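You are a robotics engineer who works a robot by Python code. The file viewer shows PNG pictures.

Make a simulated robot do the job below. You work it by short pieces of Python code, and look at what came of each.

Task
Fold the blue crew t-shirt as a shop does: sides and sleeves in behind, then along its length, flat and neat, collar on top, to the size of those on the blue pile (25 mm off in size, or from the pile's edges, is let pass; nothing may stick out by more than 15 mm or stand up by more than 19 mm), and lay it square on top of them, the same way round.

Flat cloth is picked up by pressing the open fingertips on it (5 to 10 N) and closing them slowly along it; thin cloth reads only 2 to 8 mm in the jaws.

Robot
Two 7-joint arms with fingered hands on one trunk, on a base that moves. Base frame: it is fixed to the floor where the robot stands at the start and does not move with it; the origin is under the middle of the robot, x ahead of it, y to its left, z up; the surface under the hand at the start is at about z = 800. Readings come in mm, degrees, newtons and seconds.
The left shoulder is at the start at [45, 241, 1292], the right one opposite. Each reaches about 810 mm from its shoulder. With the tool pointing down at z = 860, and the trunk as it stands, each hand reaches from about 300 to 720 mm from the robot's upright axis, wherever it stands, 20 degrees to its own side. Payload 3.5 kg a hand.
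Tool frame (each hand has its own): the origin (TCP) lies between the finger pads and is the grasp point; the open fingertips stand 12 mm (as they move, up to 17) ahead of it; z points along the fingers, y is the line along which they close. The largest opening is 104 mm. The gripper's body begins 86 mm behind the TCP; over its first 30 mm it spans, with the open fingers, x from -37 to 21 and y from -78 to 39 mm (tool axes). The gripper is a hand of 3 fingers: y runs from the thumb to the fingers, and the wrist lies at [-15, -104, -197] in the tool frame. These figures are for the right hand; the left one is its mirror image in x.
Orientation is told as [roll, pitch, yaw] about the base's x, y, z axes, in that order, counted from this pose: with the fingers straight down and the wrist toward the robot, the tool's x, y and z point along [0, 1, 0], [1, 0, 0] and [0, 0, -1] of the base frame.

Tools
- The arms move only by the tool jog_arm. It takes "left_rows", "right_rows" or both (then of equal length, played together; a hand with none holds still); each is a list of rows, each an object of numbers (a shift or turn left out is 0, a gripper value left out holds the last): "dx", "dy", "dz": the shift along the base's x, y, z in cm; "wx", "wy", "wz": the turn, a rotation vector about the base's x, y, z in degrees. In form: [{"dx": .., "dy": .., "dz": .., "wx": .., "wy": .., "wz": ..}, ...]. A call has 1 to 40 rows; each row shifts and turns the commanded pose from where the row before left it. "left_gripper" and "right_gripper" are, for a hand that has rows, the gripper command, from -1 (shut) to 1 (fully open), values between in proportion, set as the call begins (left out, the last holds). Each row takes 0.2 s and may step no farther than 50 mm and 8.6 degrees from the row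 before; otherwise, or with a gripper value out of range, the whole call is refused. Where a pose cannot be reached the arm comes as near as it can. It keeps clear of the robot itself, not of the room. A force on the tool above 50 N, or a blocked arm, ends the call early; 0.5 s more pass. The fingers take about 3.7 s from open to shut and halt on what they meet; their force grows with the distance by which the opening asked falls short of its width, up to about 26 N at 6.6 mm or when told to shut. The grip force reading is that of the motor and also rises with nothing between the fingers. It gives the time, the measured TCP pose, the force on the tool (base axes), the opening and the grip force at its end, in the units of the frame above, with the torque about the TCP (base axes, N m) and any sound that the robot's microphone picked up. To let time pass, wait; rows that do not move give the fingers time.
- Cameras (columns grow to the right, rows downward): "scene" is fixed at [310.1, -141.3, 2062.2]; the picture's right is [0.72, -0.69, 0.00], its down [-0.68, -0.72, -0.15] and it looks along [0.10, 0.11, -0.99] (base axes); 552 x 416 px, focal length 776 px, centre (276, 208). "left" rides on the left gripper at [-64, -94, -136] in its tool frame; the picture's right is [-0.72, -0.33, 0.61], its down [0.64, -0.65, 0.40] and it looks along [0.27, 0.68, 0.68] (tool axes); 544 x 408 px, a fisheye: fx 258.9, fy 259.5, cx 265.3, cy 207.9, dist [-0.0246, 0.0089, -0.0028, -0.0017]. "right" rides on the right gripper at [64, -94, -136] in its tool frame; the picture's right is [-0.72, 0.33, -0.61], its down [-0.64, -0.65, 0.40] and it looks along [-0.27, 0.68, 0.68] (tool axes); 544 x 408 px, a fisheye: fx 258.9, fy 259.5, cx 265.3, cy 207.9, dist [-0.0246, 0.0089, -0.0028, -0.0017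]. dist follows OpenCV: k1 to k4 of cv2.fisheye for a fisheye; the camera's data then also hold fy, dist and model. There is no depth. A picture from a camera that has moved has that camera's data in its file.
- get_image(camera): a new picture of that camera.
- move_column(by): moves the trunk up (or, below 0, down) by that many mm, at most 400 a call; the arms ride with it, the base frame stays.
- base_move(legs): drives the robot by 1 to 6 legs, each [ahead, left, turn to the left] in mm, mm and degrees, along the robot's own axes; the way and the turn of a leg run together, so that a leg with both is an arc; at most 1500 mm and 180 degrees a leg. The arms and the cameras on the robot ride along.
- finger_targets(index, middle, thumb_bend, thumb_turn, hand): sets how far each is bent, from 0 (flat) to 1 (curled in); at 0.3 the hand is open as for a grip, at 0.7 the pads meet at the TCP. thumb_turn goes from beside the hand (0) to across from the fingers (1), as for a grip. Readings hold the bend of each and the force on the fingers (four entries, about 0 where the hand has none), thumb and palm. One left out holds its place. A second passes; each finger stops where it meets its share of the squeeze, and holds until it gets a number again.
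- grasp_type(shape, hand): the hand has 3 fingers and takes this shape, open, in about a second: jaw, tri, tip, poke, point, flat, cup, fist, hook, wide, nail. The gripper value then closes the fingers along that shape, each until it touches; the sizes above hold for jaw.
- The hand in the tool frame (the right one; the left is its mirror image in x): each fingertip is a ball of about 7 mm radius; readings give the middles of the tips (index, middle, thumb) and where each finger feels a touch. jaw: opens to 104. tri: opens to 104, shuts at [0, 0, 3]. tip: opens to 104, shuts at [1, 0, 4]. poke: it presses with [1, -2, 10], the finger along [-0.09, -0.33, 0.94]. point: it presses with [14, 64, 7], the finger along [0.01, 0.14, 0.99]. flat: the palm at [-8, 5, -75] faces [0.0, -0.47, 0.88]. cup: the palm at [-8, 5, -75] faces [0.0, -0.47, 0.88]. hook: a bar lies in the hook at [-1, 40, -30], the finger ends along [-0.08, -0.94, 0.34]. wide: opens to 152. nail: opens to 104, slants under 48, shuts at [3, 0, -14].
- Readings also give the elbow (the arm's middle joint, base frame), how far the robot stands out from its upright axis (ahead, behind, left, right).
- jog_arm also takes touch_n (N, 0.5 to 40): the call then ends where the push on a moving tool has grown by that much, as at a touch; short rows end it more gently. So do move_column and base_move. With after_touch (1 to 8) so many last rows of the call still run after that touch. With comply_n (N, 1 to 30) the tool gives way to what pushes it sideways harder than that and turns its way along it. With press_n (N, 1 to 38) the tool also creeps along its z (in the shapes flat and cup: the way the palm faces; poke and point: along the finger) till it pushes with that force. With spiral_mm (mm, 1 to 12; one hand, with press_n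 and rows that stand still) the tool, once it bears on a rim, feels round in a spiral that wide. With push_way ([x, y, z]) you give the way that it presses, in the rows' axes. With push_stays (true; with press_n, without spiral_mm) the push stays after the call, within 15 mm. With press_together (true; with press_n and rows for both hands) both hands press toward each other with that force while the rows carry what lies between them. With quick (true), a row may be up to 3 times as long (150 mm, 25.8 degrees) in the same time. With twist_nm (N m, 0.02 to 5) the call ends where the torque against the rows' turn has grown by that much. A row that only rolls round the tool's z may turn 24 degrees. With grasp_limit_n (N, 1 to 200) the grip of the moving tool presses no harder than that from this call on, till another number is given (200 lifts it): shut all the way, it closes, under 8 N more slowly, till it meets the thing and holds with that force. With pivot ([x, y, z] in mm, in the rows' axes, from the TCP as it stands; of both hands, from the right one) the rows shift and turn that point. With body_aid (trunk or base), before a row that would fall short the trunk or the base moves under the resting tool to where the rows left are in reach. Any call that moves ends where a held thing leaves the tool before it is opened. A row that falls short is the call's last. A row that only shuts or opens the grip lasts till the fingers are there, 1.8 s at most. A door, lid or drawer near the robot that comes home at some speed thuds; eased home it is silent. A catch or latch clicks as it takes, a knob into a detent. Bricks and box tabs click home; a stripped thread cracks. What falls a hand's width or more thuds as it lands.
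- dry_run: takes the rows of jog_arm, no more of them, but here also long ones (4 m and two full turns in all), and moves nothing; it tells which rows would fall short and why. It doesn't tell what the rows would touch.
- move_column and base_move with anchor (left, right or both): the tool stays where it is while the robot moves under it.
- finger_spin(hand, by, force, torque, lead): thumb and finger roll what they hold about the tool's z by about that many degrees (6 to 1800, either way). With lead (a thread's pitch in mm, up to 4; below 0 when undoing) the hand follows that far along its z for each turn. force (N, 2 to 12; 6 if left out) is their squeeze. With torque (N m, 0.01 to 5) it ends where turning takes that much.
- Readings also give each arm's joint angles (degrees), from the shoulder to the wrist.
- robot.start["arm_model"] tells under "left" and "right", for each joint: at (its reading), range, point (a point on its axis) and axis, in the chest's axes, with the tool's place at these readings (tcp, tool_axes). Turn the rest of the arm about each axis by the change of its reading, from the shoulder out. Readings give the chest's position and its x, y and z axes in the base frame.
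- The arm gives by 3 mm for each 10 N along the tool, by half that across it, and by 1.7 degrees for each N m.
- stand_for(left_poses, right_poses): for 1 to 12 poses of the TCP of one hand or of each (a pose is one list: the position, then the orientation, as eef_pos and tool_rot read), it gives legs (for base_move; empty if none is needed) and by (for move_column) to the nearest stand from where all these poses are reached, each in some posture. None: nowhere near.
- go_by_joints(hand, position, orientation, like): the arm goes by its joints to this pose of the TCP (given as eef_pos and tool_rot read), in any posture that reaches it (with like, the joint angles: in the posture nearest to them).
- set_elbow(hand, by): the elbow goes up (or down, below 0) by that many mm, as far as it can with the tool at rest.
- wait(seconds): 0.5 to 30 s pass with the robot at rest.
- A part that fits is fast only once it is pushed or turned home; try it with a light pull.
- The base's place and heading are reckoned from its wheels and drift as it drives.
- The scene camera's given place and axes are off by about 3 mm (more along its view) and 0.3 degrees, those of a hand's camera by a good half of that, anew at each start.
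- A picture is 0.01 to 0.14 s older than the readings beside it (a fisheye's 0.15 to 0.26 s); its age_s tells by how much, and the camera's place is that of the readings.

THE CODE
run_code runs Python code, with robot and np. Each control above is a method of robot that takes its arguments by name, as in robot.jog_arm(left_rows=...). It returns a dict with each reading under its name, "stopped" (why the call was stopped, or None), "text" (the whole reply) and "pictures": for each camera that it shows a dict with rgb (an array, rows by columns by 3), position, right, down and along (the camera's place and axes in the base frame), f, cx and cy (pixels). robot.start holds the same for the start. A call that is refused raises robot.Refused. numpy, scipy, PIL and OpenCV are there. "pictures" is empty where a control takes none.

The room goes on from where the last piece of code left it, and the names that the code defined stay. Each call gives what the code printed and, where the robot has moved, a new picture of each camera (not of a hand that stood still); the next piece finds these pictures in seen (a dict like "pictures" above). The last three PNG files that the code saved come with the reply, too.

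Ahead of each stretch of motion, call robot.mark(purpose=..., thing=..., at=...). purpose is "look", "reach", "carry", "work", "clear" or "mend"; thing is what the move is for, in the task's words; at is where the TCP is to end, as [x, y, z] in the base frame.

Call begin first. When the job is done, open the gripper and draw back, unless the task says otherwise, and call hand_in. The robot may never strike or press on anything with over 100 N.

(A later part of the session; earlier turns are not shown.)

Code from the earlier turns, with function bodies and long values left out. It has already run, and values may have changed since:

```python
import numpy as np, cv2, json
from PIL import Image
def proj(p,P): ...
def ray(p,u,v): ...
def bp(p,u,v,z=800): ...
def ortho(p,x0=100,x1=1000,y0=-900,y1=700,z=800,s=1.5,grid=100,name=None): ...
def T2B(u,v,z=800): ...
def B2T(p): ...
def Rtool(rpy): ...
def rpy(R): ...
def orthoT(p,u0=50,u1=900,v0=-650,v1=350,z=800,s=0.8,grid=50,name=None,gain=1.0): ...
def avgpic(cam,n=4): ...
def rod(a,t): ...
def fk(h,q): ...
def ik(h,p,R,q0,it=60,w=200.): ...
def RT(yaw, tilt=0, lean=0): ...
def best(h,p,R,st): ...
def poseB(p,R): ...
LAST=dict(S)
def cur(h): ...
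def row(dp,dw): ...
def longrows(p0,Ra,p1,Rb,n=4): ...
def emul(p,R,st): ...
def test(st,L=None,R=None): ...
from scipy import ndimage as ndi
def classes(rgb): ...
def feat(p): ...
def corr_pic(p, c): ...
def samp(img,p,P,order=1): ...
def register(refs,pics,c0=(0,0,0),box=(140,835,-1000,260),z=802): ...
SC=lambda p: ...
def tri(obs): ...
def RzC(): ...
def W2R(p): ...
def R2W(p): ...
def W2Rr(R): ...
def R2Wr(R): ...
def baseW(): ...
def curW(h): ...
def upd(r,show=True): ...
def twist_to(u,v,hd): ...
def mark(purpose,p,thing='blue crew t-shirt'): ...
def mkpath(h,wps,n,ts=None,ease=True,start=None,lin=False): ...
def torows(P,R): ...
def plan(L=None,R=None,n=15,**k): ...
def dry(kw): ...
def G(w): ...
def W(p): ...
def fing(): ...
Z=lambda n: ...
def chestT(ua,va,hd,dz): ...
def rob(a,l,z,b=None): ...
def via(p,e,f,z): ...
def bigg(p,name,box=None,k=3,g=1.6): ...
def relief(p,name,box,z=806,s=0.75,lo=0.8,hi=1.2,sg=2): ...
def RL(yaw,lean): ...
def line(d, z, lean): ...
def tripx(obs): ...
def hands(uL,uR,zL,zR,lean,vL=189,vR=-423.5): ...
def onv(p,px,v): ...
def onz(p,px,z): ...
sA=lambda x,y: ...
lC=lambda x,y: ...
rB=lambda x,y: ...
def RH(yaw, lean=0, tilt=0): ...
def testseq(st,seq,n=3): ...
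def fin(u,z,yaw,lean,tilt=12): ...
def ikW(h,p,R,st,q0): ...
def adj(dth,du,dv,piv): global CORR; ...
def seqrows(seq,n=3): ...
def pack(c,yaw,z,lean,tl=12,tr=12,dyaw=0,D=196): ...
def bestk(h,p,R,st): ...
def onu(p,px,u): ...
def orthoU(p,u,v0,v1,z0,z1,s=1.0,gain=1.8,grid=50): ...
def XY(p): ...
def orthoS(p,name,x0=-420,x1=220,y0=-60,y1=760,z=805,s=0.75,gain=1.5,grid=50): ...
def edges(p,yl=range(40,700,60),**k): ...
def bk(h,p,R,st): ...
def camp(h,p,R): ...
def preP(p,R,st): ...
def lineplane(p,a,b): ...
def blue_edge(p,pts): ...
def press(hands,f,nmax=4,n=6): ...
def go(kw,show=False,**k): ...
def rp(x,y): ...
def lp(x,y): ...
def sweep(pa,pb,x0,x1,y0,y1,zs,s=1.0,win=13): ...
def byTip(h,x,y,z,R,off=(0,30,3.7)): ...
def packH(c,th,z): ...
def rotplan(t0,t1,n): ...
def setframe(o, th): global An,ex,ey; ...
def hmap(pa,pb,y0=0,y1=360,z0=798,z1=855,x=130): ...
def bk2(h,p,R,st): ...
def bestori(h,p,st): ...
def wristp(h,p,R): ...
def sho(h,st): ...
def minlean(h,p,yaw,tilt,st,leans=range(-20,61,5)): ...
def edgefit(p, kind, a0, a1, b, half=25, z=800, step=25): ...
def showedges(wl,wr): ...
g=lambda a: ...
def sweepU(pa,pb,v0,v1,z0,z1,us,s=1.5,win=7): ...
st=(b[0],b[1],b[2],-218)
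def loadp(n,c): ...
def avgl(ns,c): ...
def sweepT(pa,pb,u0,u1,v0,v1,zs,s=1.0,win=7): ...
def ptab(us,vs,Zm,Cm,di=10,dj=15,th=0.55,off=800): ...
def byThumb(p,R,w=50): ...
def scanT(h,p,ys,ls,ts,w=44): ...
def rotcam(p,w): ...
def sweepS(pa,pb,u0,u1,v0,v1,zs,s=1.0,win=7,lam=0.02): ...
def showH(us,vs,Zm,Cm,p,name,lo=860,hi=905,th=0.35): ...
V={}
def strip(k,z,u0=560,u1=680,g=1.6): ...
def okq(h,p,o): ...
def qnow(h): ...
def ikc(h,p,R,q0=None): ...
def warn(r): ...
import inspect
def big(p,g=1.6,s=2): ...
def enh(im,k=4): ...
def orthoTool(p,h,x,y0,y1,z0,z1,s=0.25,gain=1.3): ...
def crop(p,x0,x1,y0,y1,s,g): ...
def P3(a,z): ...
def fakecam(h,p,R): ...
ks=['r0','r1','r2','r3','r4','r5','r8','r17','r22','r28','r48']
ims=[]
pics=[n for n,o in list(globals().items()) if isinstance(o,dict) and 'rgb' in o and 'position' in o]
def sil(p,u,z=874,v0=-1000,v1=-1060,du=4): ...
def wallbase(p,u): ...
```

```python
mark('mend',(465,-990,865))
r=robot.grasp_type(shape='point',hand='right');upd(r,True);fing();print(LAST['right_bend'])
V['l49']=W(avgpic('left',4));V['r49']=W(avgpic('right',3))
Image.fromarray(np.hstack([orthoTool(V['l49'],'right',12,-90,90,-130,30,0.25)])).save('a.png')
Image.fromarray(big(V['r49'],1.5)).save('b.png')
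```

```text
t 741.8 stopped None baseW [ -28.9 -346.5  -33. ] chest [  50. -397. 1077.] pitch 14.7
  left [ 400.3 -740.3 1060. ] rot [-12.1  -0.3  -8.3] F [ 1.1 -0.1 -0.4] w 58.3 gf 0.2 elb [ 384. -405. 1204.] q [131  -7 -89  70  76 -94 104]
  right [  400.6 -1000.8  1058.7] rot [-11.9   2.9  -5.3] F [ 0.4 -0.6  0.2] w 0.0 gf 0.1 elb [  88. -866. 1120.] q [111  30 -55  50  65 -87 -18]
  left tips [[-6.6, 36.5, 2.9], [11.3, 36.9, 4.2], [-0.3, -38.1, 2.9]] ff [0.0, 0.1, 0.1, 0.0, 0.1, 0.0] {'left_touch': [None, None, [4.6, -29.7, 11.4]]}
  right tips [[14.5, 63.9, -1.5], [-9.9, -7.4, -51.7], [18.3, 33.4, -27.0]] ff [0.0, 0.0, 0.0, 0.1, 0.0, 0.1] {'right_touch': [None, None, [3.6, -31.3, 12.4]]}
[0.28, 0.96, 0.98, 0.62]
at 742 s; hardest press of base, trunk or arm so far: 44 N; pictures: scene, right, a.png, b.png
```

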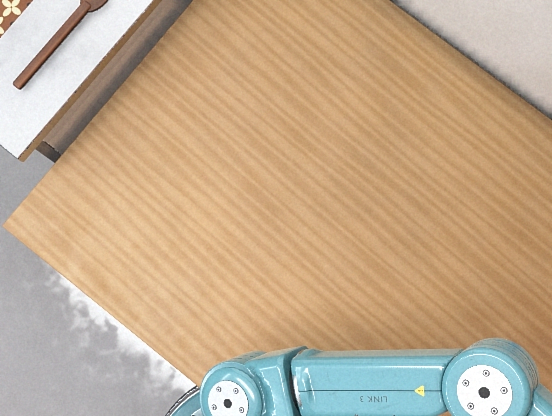

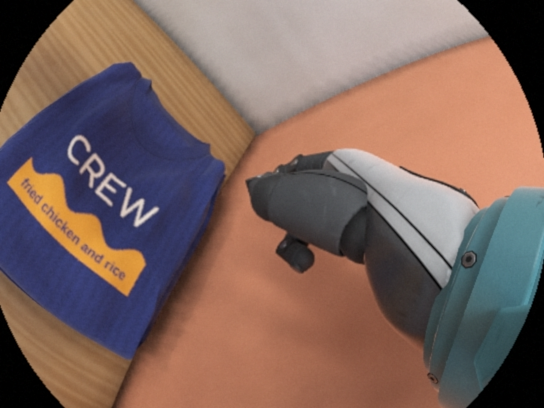

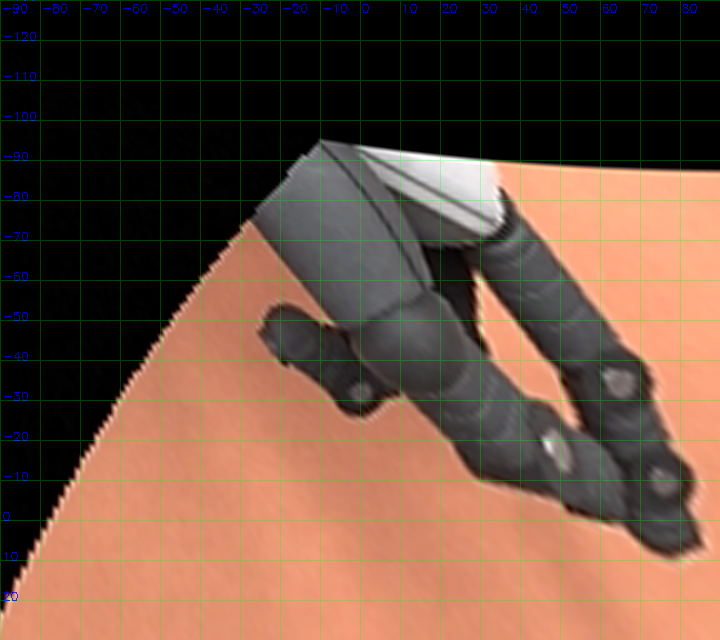

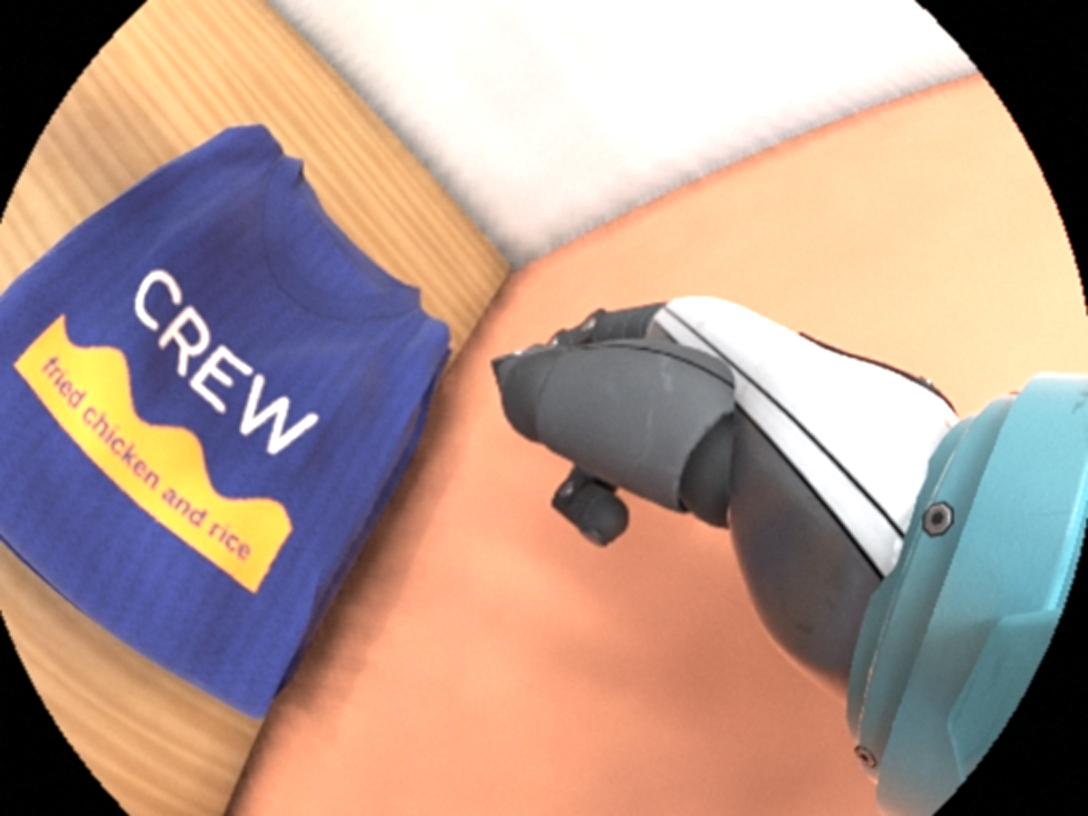

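```python
r=robot.finger_targets(thumb_bend=0.05,thumb_turn=1.0,hand='right');upd(r,False);fing();print(LAST['right_bend'])
tipI=np.array(LAST['right_fingertips'][0]);tipT=np.array(LAST['right_fingertips'][2])
def byIdx(p,R): return (np.array(p,float)-R@tipI,R)
for yaw,ln,tl in [(-90,-12,0),(-90,-12,-8),(-75,-12,0),(-75,-12,-8),(-60,-12,0),(-90,-8,-5),(-75,-8,0)]:
    R=RH(yaw,ln,tl);o=[]
    for u in (510,470,400):
        p,_=byIdx((u,-1052.5,864),R);q,e=bk2('right',p,R,st);o.append(round(e,1))
        if u==470: qq=q;pp=p
    c,Rc=chestT(*st);el=c+Rc@fk('right',qq)[2][3]
    print(yaw,ln,tl,o,qq.round(),'elb',el.round(),'wrist',wristp('right',pp,R).round(),'thumb',(pp+R@tipT).round(),'midknuckle',(pp+R@np.array([-18,30,-22])).round(),'palm',(pp+R@np.array([-28,42,-80])).round(),(pp+R@np.array([24,42,-80])).round())
```

```text
left tips [[-6.6, 36.5, 2.9], [11.3, 36.9, 4.2], [-0.3, -38.1, 2.9]] ff [0.0, 0.1, 0.0, 0.0, 0.0, 0.0] {'left_touch': [None, None, [4.6, -29.7, 11.4]]}
  right tips [[14.1, 62.8, 0.0], [-10.4, -6.9, -57.2], [1.3, -69.9, -2.5]] ff [0.0, 0.0, 0.0, 0.0, 0.0, 0.1] {'right_touch': [None, None, [3.6, -31.3, 12.4]]}
[0.28, 1.0, 0.18, 0.96]
-90 -12 0 [np.float64(40.9), np.float64(15.3), np.float64(0.1)] [106.   8. -97.  18.  74. -78.  69.] elb [ 177. -783. 1082.] wrist [ 441. -930. 1091.] thumb [ 457. -923.  894.] midknuckle [  438. -1025.   892.] palm [  428. -1049.   947.] [  480. -1049.   947.]
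-90 -12 -8 [np.float64(24.5), np.float64(0.3), np.float64(0.0)] [106.  12. -94.  23.  73. -75.  74.] elb [ 166. -798. 1080.] wrist [ 414. -929. 1086.] thumb [ 457. -923.  892.] midknuckle [  435. -1024.   888.] palm [  417. -1047.   940.] [  469. -1049.   947.]
-75 -12 0 [np.float64(27.3), np.float64(1.4), np.float64(0.0)] [105.   7. -89.  11.  71. -75.  48.] elb [ 179. -780. 1081.] wrist [ 410. -942. 1091.] thumb [ 424. -931.  894.] midknuckle [  432. -1034.   892.] palm [  428. -1060.   947.] [  479. -1046.   947.]
-75 -12 -8 [np.float64(11.2), np.float64(0.1), np.float64(0.3)] [107.  22. -95.  38.  76. -71.  64.] elb [ 125. -839. 1083.] wrist [ 384. -948. 1086.] thumb [ 424. -931.  892.] midknuckle [  429. -1034.   888.] palm [  418. -1061.   940.] [  468. -1049.   947.]
-60 -12 0 [np.float64(18.3), np.float64(0.1), np.float64(0.0)] [107.  20. -97.  30.  81. -71.  40.] elb [ 137. -829. 1087.] wrist [ 384. -961. 1091.] thumb [ 394. -947.  894.] midknuckle [  428. -1045.   892.] palm [  432. -1070.   947.] [  477. -1044.   947.]
-90 -8 -5 [np.float64(25.1), np.float64(0.3), np.float64(0.3)] [105.   9. -96.  22.  70. -76.  75.] elb [ 173. -789. 1078.] wrist [ 424. -914. 1079.] thumb [ 457. -921.  884.] midknuckle [  436. -1023.   887.] palm [  421. -1042.   942.] [  473. -1043.   947.]
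-75 -8 0 [np.float64(17.9), np.float64(0.2), np.float64(0.2)] [107.  17. -98.  33.  73. -74.  62.] elb [ 148. -818. 1084.] wrist [ 406. -927. 1082.] thumb [ 424. -929.  885.] midknuckle [  431. -1032.   890.] palm [  427. -1054.   946.] [  477. -1041.   946.]
at 743 s; hardest press of base, trunk or arm so far: 44 N; pictures: scene, right
```

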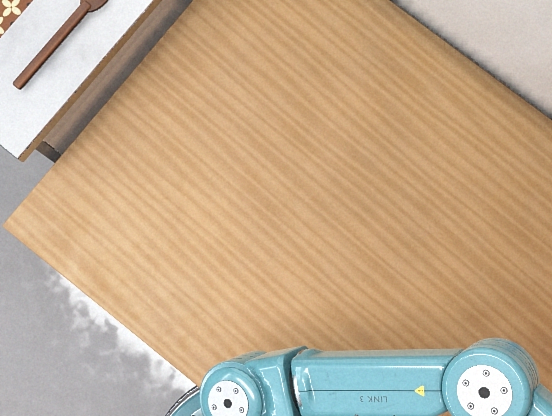

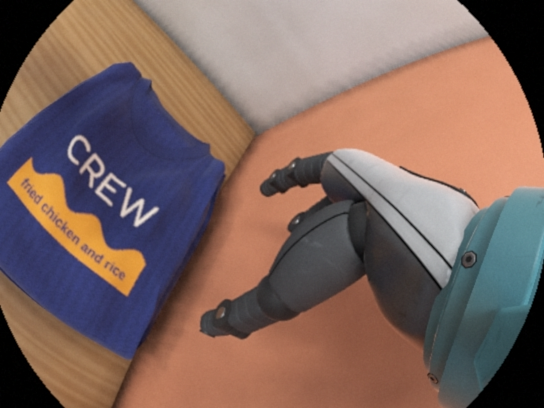

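```python
RT=RH(-84,-12,-7)
ph,_=byIdx((466,-1049,900),RT);print(ph)
kw=plan(R=[((425,-984,990),RH(-48,-7,2)),(ph+[-4,4,22],RH(-81,-12,-6)),(ph,RT)],n=16,ts=[0,0.45,0.85,1])
if dry(kw):
    mark('mend',ph)
    r=go(kw,True);warn(r);fing()
V['l50']=W(avgpic('left',5));V['r50']=W(avgpic('right',8))
Image.fromarray(big(V['r50'],1.7)).save('b.png');Image.fromarray(crop(V['l50'],350,544,60,260,5,1.7)).save('a.png')
print(B2T(np.array(V['r50']['position'])))
```

```text
[ 445.62348038 -989.01639382  911.37604668]
right_rows max step 12.2 7.0
every row is in reach
t 746.7 stopped None baseW [ -28.9 -346.5  -33. ] chest [  50. -397. 1076.] pitch 14.7
  left [ 400.3 -740.3 1060. ] rot [-12.1  -0.3  -8.3] F [ 0.8 -0.4 -0.4] w 58.3 gf 0.0 elb [ 384. -405. 1204.] q [131  -7 -89  70  76 -94 104]
  right [ 445.8 -989.1  911.7] rot [  6.8  11.8 -83.9] F [ 1.  -0.8  0.3] w 125.0 gf 0.1 elb [ 148. -825. 1068.] q [101  17 -60  37  44 -88  67]
['hardest press of base, trunk or arm so far: 44 N']
  left tips [[-6.6, 36.5, 2.9], [11.3, 36.9, 4.2], [-0.3, -38.1, 2.9]] ff [0.1, 0.1, 0.1, 0.0, 0.0, 0.0] {'left_touch': [None, None, [4.6, -29.7, 11.4]]}
  right tips [[14.1, 62.8, 0.0], [-10.4, -6.9, -57.2], [2.1, -75.7, -5.1]] ff [0.1, 0.0, 0.1, 0.1, 0.1, 0.0] {'right_touch': [None, None, [3.6, -31.3, 12.4]]}
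[ 485.88183039 -921.13460197 1070.3       ]
at 747 s; hardest press of base, trunk or arm so far: 44 N; pictures: scene, right, b.png, a.png
```

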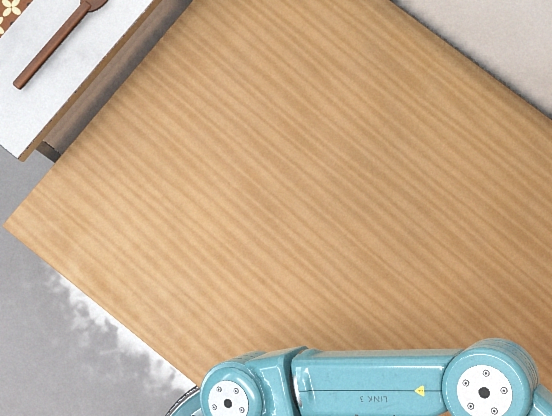

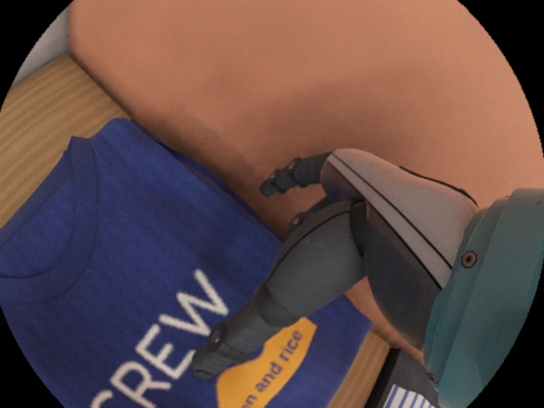

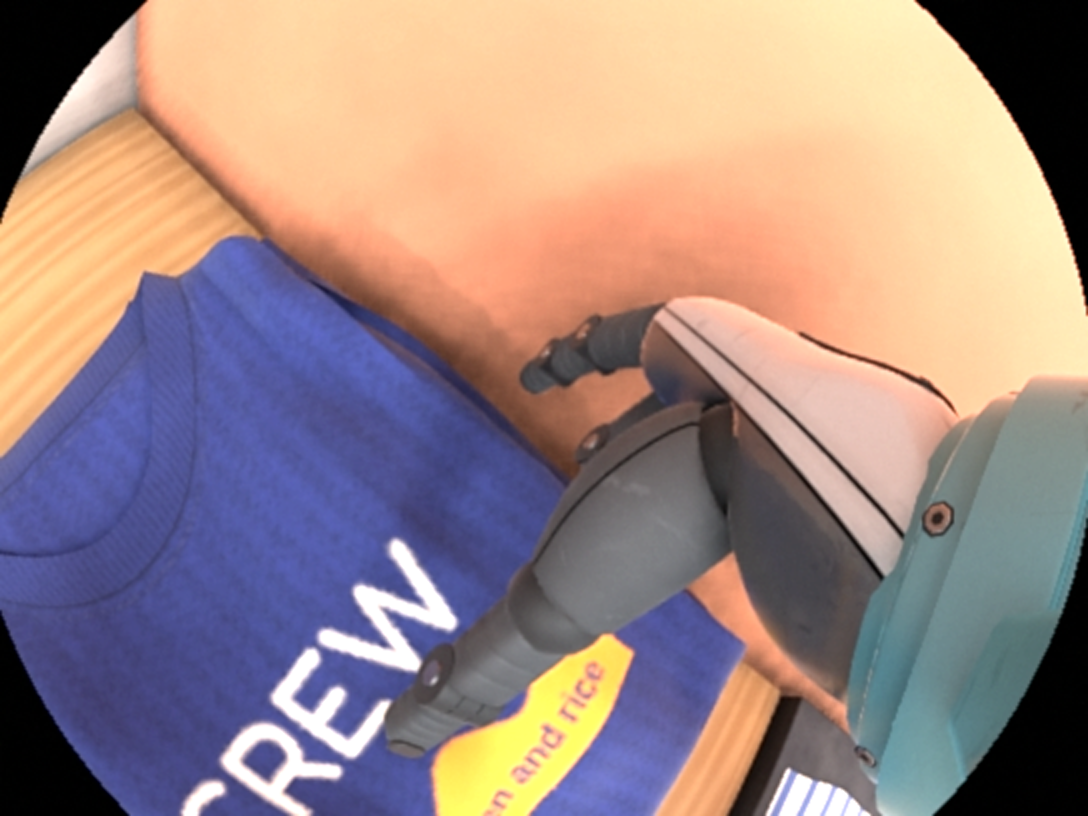

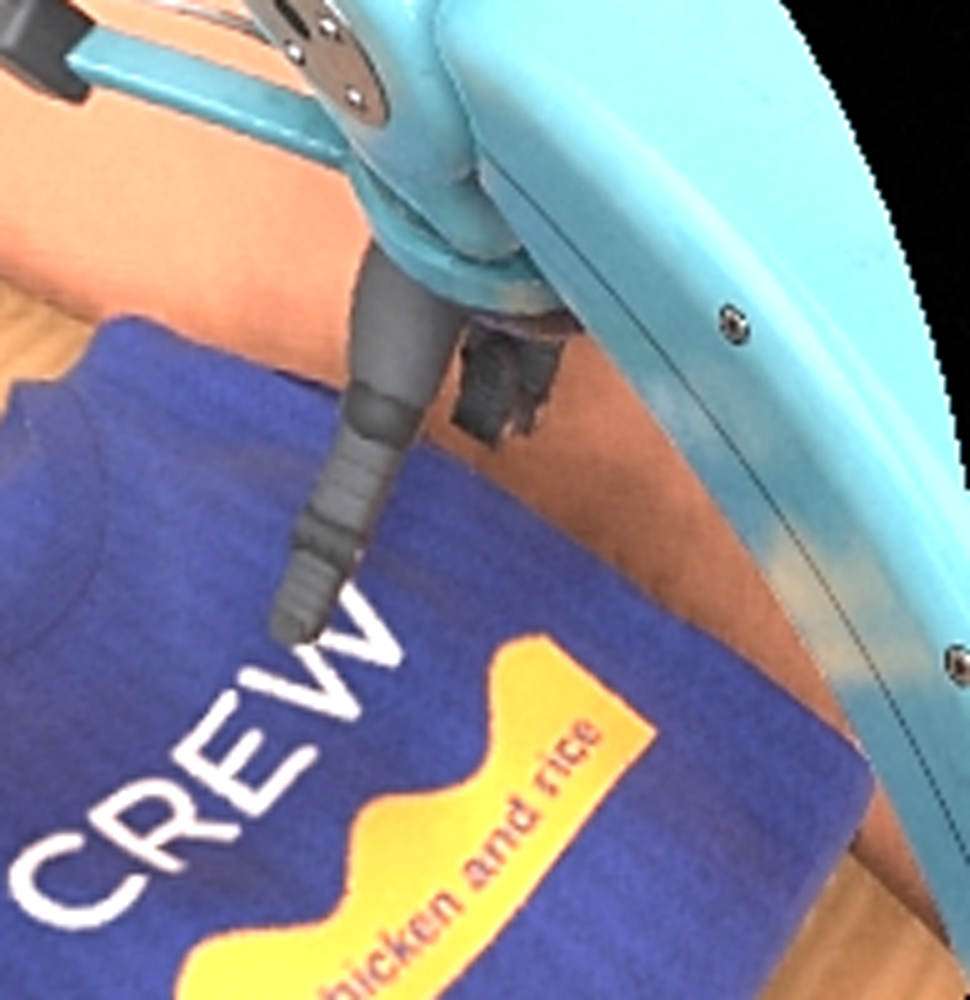

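```python
print([(u,None if sil(V['r50'],u) is None else round(sil(V['r50'],u),1)) for u in (595,570,550,540,510,490,480,470,460,430)])
pd,_=byIdx((466,-1052.5,864),RT)
pm,_=byIdx((466,-1052.5,882),RT)
r=go(plan(R=[(pm,RT),(pd,RT)],n=9,ease=False),True,touch_n=4);warn(r);fing()
print('tip',curW('right')[0]+curW('right')[1]@tipI)
V['r51']=W(avgpic('right',8))
Image.fromarray(np.hstack([orthoT(V[k],380,620,-1075,-990,z,0.28,10,None,2.2) for z in (862,878) for k in ('r50','r51')])).save('a.png')
```

```text
[(595, np.float64(-1025.8)), (570, np.float64(-1028.6)), (550, np.float64(-1031.5)), (540, np.float64(-1034.4)), (510, np.float64(-1039.9)), (490, np.float64(-1040.6)), (480, np.float64(-1040.5)), (470, np.float64(-1040.2)), (460, np.float64(-1039.7)), (430, np.float64(-1037.9))]
right_rows max step 4.1 0.1
t 748.9 stopped None baseW [ -28.9 -346.5  -33. ] chest [  50. -397. 1076.] pitch 14.7
  left [ 400.2 -740.4 1060. ] rot [-12.1  -0.3  -8.3] F [ 0.9 -0.4 -0.3] w 58.3 gf 0.1 elb [ 384. -405. 1204.] q [131  -7 -89  70  76 -94 104]
  right [ 444.9 -992.9  875.3] rot [  7.3  12.  -83.8] F [ 0.4 -0.4  0.5] w 125.0 gf 0.0 elb [ 143. -828. 1047.] q [ 97  18 -60  38  43 -85  68]
['hardest press of base, trunk or arm so far: 44 N']
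  left tips [[-6.6, 36.5, 2.9], [11.3, 36.9, 4.2], [-0.3, -38.1, 2.9]] ff [0.1, 0.0, 0.0, 0.0, 0.1, 0.0] {'left_touch': [None, None, [4.6, -29.7, 11.4]]}
  right tips [[14.1, 62.8, 0.0], [-10.4, -6.9, -57.2], [2.1, -75.7, -5.1]] ff [0.1, 0.0, 0.0, 0.0, 0.1, 0.0] {'right_touch': [None, None, [3.6, -31.3, 12.4]]}
tip [  465.49842642 -1052.80138441   863.9956058 ]
at 750 s; hardest press of base, trunk or arm so far: 44 N; pictures: scene, right, a.png
```

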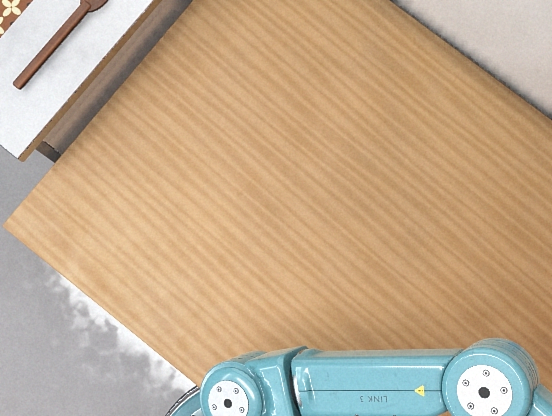

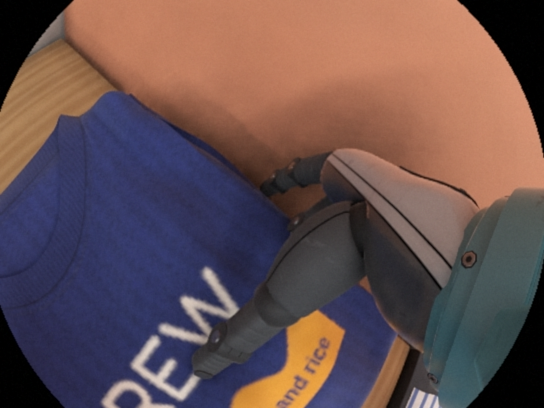

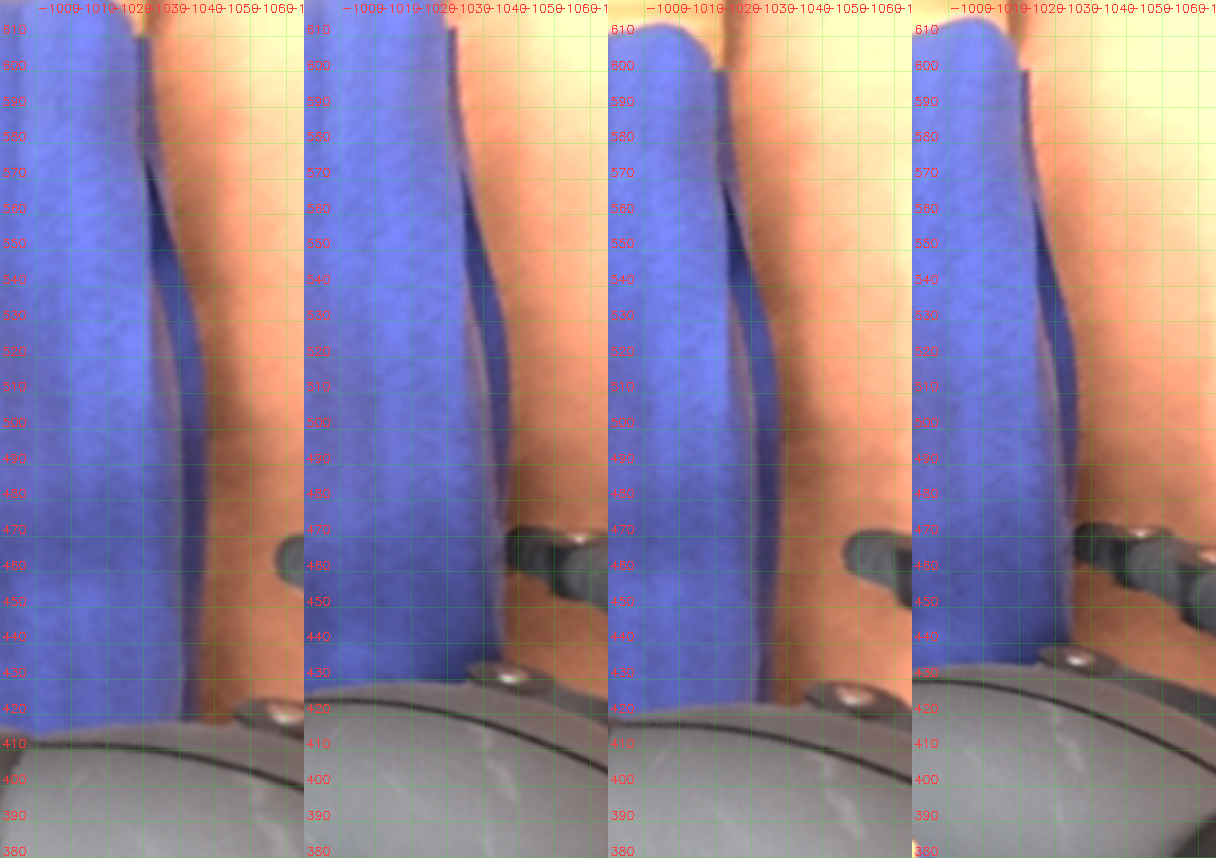

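```python
mark('mend',curW('right')[0])
r=robot.finger_targets(index=0.43,hand='right');upd(r,True);fing();print(LAST['right_bend'])
tI=np.array(LAST['right_fingertips'][0]);print('tip',curW('right')[0]+curW('right')[1]@tI)
V['r52']=W(avgpic('right',8))
Image.fromarray(np.hstack([orthoT(V[k],380,620,-1075,-960,870,0.28,10,None,2.2) for k in ('r51','r52')])).save('a.png')
Image.fromarray(big(V['r52'],1.8)).save('b.png')
```

```text
t 751.2 stopped None baseW [ -28.9 -346.5  -33. ] chest [  50. -397. 1076.] pitch 14.7
  left [ 400.3 -740.3 1060. ] rot [-12.1  -0.3  -8.3] F [ 0.5 -0.6 -0.2] w 58.3 gf 0.1 elb [ 384. -405. 1204.] q [131  -7 -89  70  76 -94 104]
  right [ 444.9 -992.9  875.4] rot [  7.3  12.  -83.8] F [ 0.4 -0.8  0.6] w 104.4 gf 0.1 elb [ 143. -828. 1047.] q [ 97  18 -60  38  43 -85  68]
  left tips [[-6.6, 36.5, 2.9], [11.3, 36.9, 4.2], [-0.3, -38.1, 2.9]] ff [0.0, 0.0, 0.1, 0.0, 0.0, 0.0] {'left_touch': [None, None, [4.6, -29.7, 11.4]]}
  right tips [[6.1, 43.0, 2.7], [-10.4, -6.9, -57.2], [2.1, -75.7, -5.1]] ff [0.1, 0.1, 0.0, 0.0, 0.0, 0.0] {'right_touch': [None, None, [3.6, -31.3, 12.4]]}
[0.43, 1.0, 0.06, 0.95]
tip [  455.77278235 -1033.60531492   864.59836198]
at 751 s; hardest press of base, trunk or arm so far: 44 N; pictures: scene, right, a.png, b.png
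```

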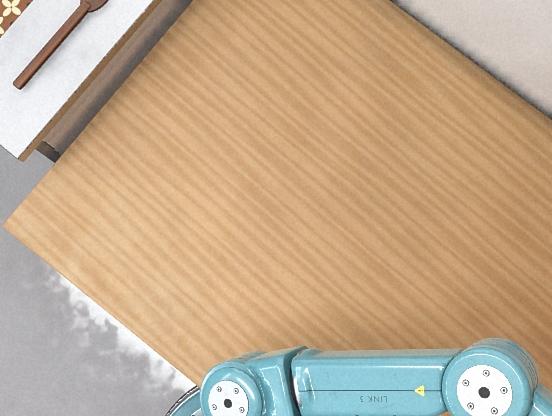

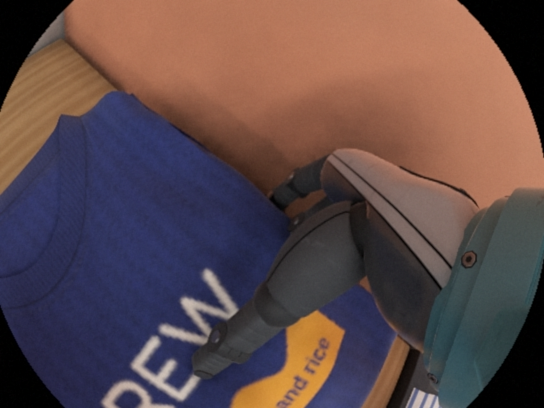

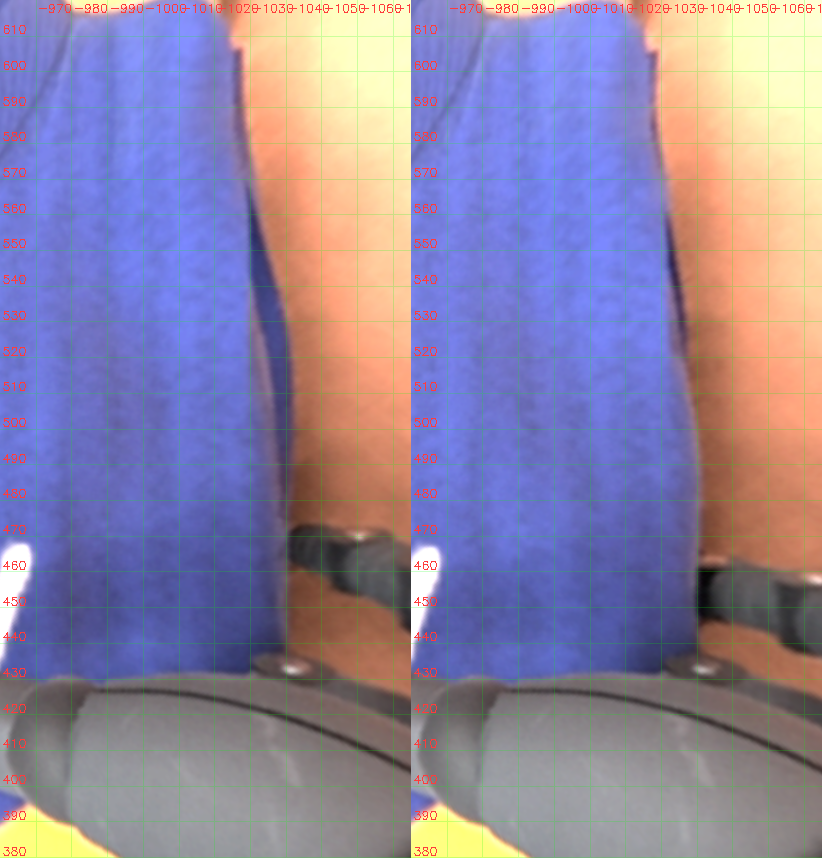

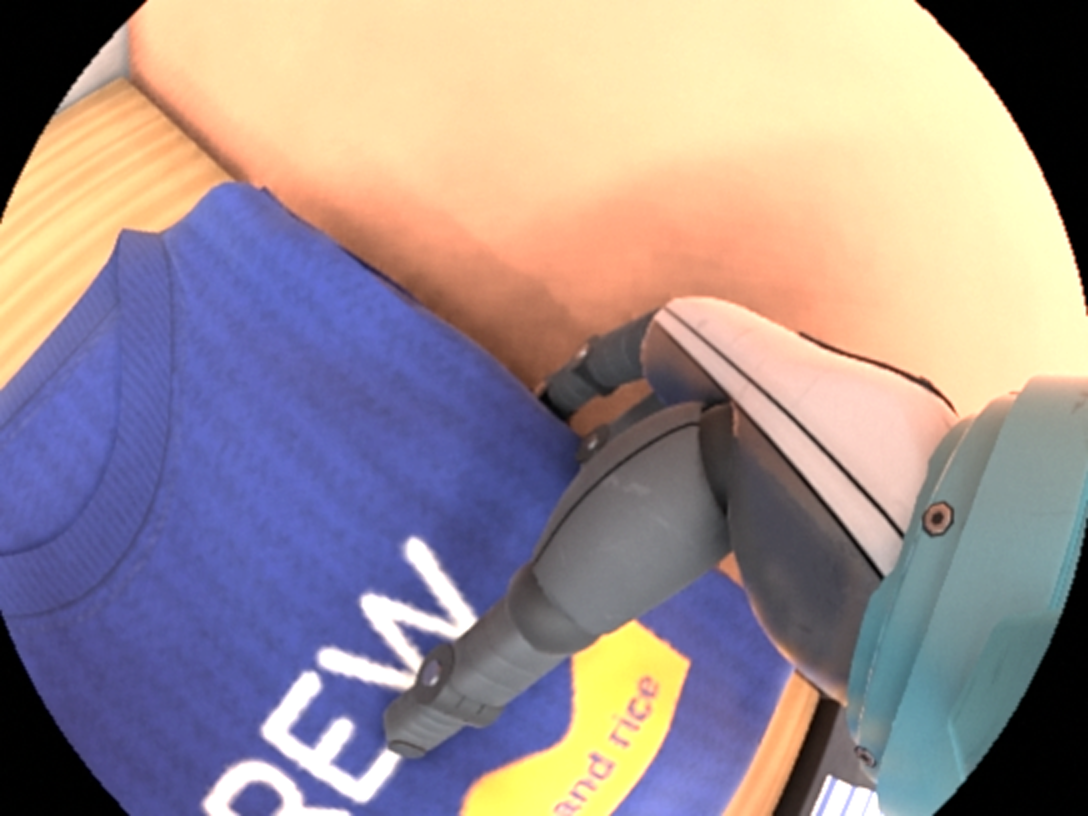

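```python
def byI2(p,R): return (np.array(p,float)-R@tI,R)
Ra=RH(-85,-12,0);Rb=RH(-87,-12,4)
wps=[byI2((430,-1033.5,864.5),Ra),byI2((385,-1034,864.5),Rb),byI2((372,-1044,868),Rb),byI2((372,-1044,900),Rb),byI2((400,-1035,935),RH(-85,-11,0))]
kw=plan(R=wps,n=20,ts=[0,0.22,0.52,0.66,0.82,1])
if dry(kw):
    mark('mend',wps[-1][0])
    r=go(kw,True);warn(r)
V['r53']=W(avgpic('right',10));print(B2T(np.array(V['r53']['position'])))
Image.fromarray(np.hstack([orthoT(V[k],380,620,-1075,-960,870,0.28,10,None,2.2) for k in ('r50','r53')])).save('a.png')
print([(u,None if sil(V['r53'],u) is None else round(sil(V['r53'],u),1)) for u in (595,570,550,540,510,490,480,470,460,430,400)])
```

```text
right_rows max step 14.0 1.8
every row is in reach
t 755.0 stopped stopped in row 17 (right hand): the held thing left the tool; the commanded pose is now the measured one baseW [ -28.9 -346.5  -33. ] chest [  49. -397. 1077.] pitch 14.7
  left [ 400.1 -740.4 1060. ] rot [-12.1  -0.3  -8.3] F [ 0.8 -0.1 -0.3] w 58.3 gf 0.0 elb [ 384. -405. 1204.] q [131  -7 -89  70  76 -94 104]
  right [  365.9 -1002.    917.2] rot [ -3.3  11.9 -86.8] F [-0.3 -0.7 -0.2] w 104.4 gf 0.1 elb [ 100. -862. 1059.] q [  99   28  -62   54   45 -102   68]
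STOPPED stopped in row 17 (right hand): the held thing left the tool; the commanded pose is now the measured one
['hardest press of base, trunk or arm so far: 44 N']
[ 433.8194507  -933.05259767 1065.5       ]
[(595, np.float64(-1027.7)), (570, np.float64(-1029.3)), (550, np.float64(-1032.5)), (540, np.float64(-1034.5)), (510, np.float64(-1038.8)), (490, np.float64(-1038.9)), (480, np.float64(-1038.2)), (470, np.float64(-1037.5)), (460, np.float64(-1036.8)), (430, np.float64(-1036.4)), (400, np.float64(-1036.8))]
at 755 s; hardest press of base, trunk or arm so far: 44 N; pictures: scene, right, a.png
```

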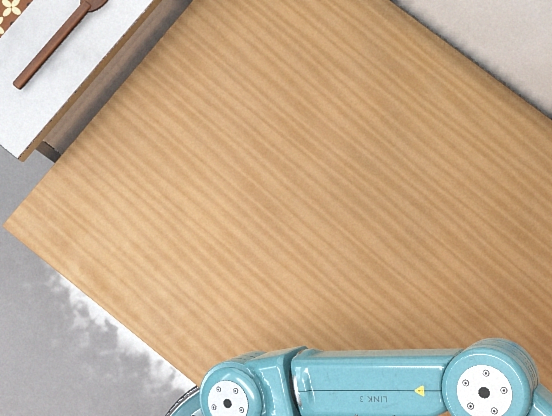

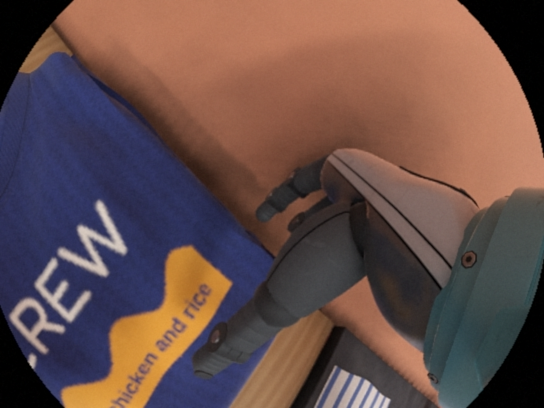

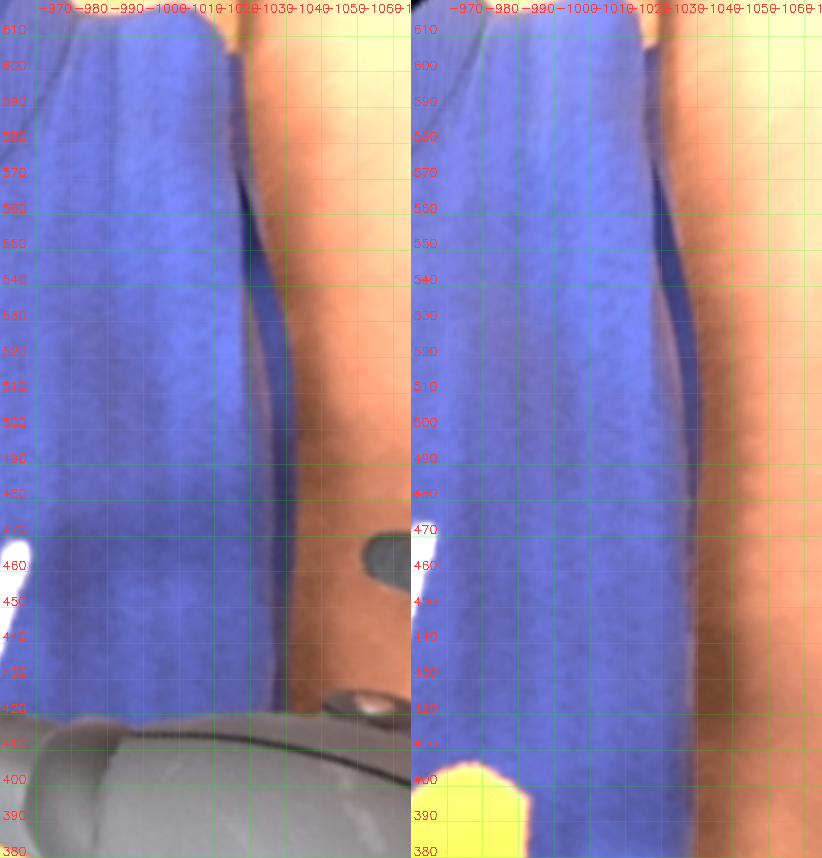

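```python
chk={'DIP':(6,53,-10),'PIP':(7,50,-35),'palmA':(24,42,-80),'palmB':(-28,42,-80),'midPIP':(-18,42,-28)}
for yaw,tl in [(-86,-16),(-86,-20),(-86,-24),(-86,-28),(-80,-20),(-80,-24)]:
    o=[]
    for tip,ln in (((510,-1046.5,895),-7),((510,-1046.5,866),-7),((510,-1029,866),-12)):
        p,R=byI2(tip,RH(yaw,ln,tl));q,e=bk2('right',p,R,st)
        o.append((round(e,1),int(q[3]),int(min((p+R@np.array(x))[1] for x in chk.values()))))
    print(yaw,tl,o,'knuckle',(p+R@np.array([-18,30,-22])).round(),'thumb',(p+R@np.array([2,-76,-5])).round())
```

```text
-86 -16 [(np.float64(5.8), 11, -1058), (np.float64(5.4), 11, -1058), (np.float64(6.3), 11, -1046)] knuckle [  479. -1022.   885.] thumb [ 496. -915.  897.]
-86 -20 [(np.float64(0.2), 22, -1058), (np.float64(0.2), 23, -1058), (np.float64(0.2), 21, -1046)] knuckle [  478. -1022.   883.] thumb [ 495. -915.  896.]
-86 -24 [(np.float64(0.1), 35, -1058), (np.float64(0.1), 35, -1058), (np.float64(0.1), 35, -1046)] knuckle [  477. -1021.   881.] thumb [ 495. -914.  896.]
-86 -28 [(np.float64(0.2), 43, -1058), (np.float64(0.2), 43, -1058), (np.float64(0.2), 43, -1046)] knuckle [  476. -1021.   879.] thumb [ 495. -914.  896.]
-80 -20 [(np.float64(0.2), 28, -1063), (np.float64(0.1), 28, -1063), (np.float64(0.2), 25, -1052)] knuckle [  478. -1025.   883.] thumb [ 484. -917.  896.]
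-80 -24 [(np.float64(0.1), 38, -1064), (np.float64(0.1), 38, -1064), (np.float64(0.1), 36, -1051)] knuckle [  477. -1025.   881.] thumb [ 483. -917.  896.]
at 755 s; hardest press of base, trunk or arm so far: 44 N; pictures: none, as the robot has not moved
```

```python
R1=RH(-87,-6,-22);R2=RH(-87,-12,-22)
wps=[byI2((440,-1036,915),RH(-87,-9,-9)),byI2((505,-1044,900),R1),byI2((510,-1046.5,882),R1)]
kw=plan(R=wps,n=11,ts=[0,0.4,0.8,1])
if dry(kw):
    mark('mend',byI2((510,-1029,866),R2)[0])
    r=go(kw,False);warn(r)
    if not r.get('stopped'):
        r=go(plan(R=[byI2((510,-1046.5,865.5),R1),byI2((510,-1027,866),R2)],n=11,ease=False,lin=True),True,touch_n=5);warn(r)
print('tip',curW('right')[0]+curW('right')[1]@tI)
V['r54']=W(avgpic('right',8))
Image.fromarray(big(V['r54'],1.8)).save('b.png')
```

```text
right_rows max step 21.9 3.6
every row is in reach
['hardest press of base, trunk or arm so far: 44 N']
right_rows max step 3.2 1.0
t 760.3 stopped None baseW [ -28.9 -346.5  -33. ] chest [  49. -397. 1077.] pitch 14.7
  left [ 400.1 -740.3 1060.1] rot [-12.1  -0.3  -8.3] F [1.2 0.1 0.3] w 58.3 gf 0.0 elb [ 384. -405. 1204.] q [131  -7 -89  70  76 -94 104]
  right [ 501.  -986.   876.9] rot [ 21.9  11.6 -87.3] F [ 0.2 -2.1  1.9] w 106.8 gf 0.1 elb [ 154. -815. 1039.] q [ 95  14 -56  35  39 -74  80]
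['hardest press of base, trunk or arm so far: 44 N']
tip [  509.63731741 -1027.70365192   868.02841329]
at 760 s; hardest press of base, trunk or arm so far: 44 N; pictures: scene, right, b.png
```

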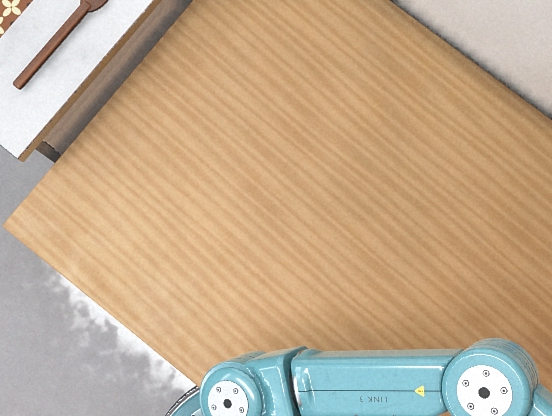

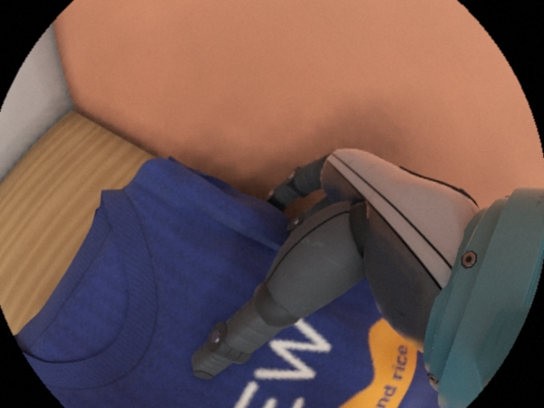

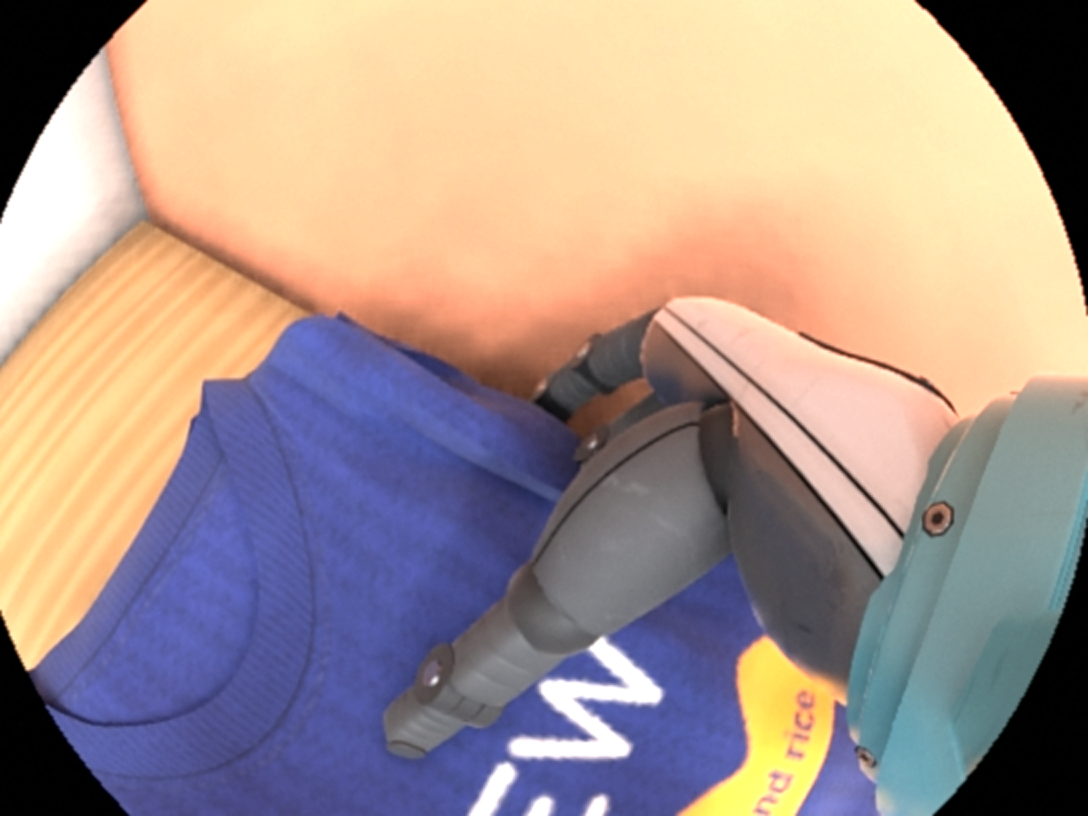

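```python
mark('clear',byI2((500,-1040,915),R1)[0])
r=go(plan(R=[byI2((510,-1046.5,866),R1),byI2((509,-1046,900),R1),byI2((500,-1038,920),R1)],n=12,ease=False,lin=True,ts=[0,0.5,0.85,1]),True);warn(r)
V['r55']=W(avgpic('right',10));print(B2T(np.array(V['r55']['position'])))
Image.fromarray(big(V['r55'],1.8)).save('b.png')
Image.fromarray(np.hstack([orthoT(V[k],380,620,-1075,-960,870,0.28,10,None,2.2) for k in ('r50','r53','r55')])).save('a.png')
```

```text
right_rows max step 13.0 0.9
t 762.7 stopped stopped in row 11 (right hand): the held thing left the tool; the commanded pose is now the measured one baseW [ -28.9 -346.5  -33. ] chest [  49. -397. 1077.] pitch 14.7
  left [ 400.2 -740.3 1060.1] rot [-12.1  -0.3  -8.3] F [ 0.7 -0.   0.1] w 58.3 gf 0.0 elb [ 384. -405. 1204.] q [131  -7 -89  70  76 -94 104]
  right [  499.3 -1002.3   905.5] rot [ 22.    6.5 -86.8] F [1.2 0.2 0. ] w 104.2 gf 0.1 elb [ 151. -819. 1048.] q [ 97  16 -56  37  36 -74  79]
STOPPED stopped in row 11 (right hand): the held thing left the tool; the commanded pose is now the measured one
['hardest press of base, trunk or arm so far: 44 N']
[ 503.26514404 -925.28434971 1065.1       ]
at 763 s; hardest press of base, trunk or arm so far: 44 N; pictures: scene, right, b.png, a.png
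```

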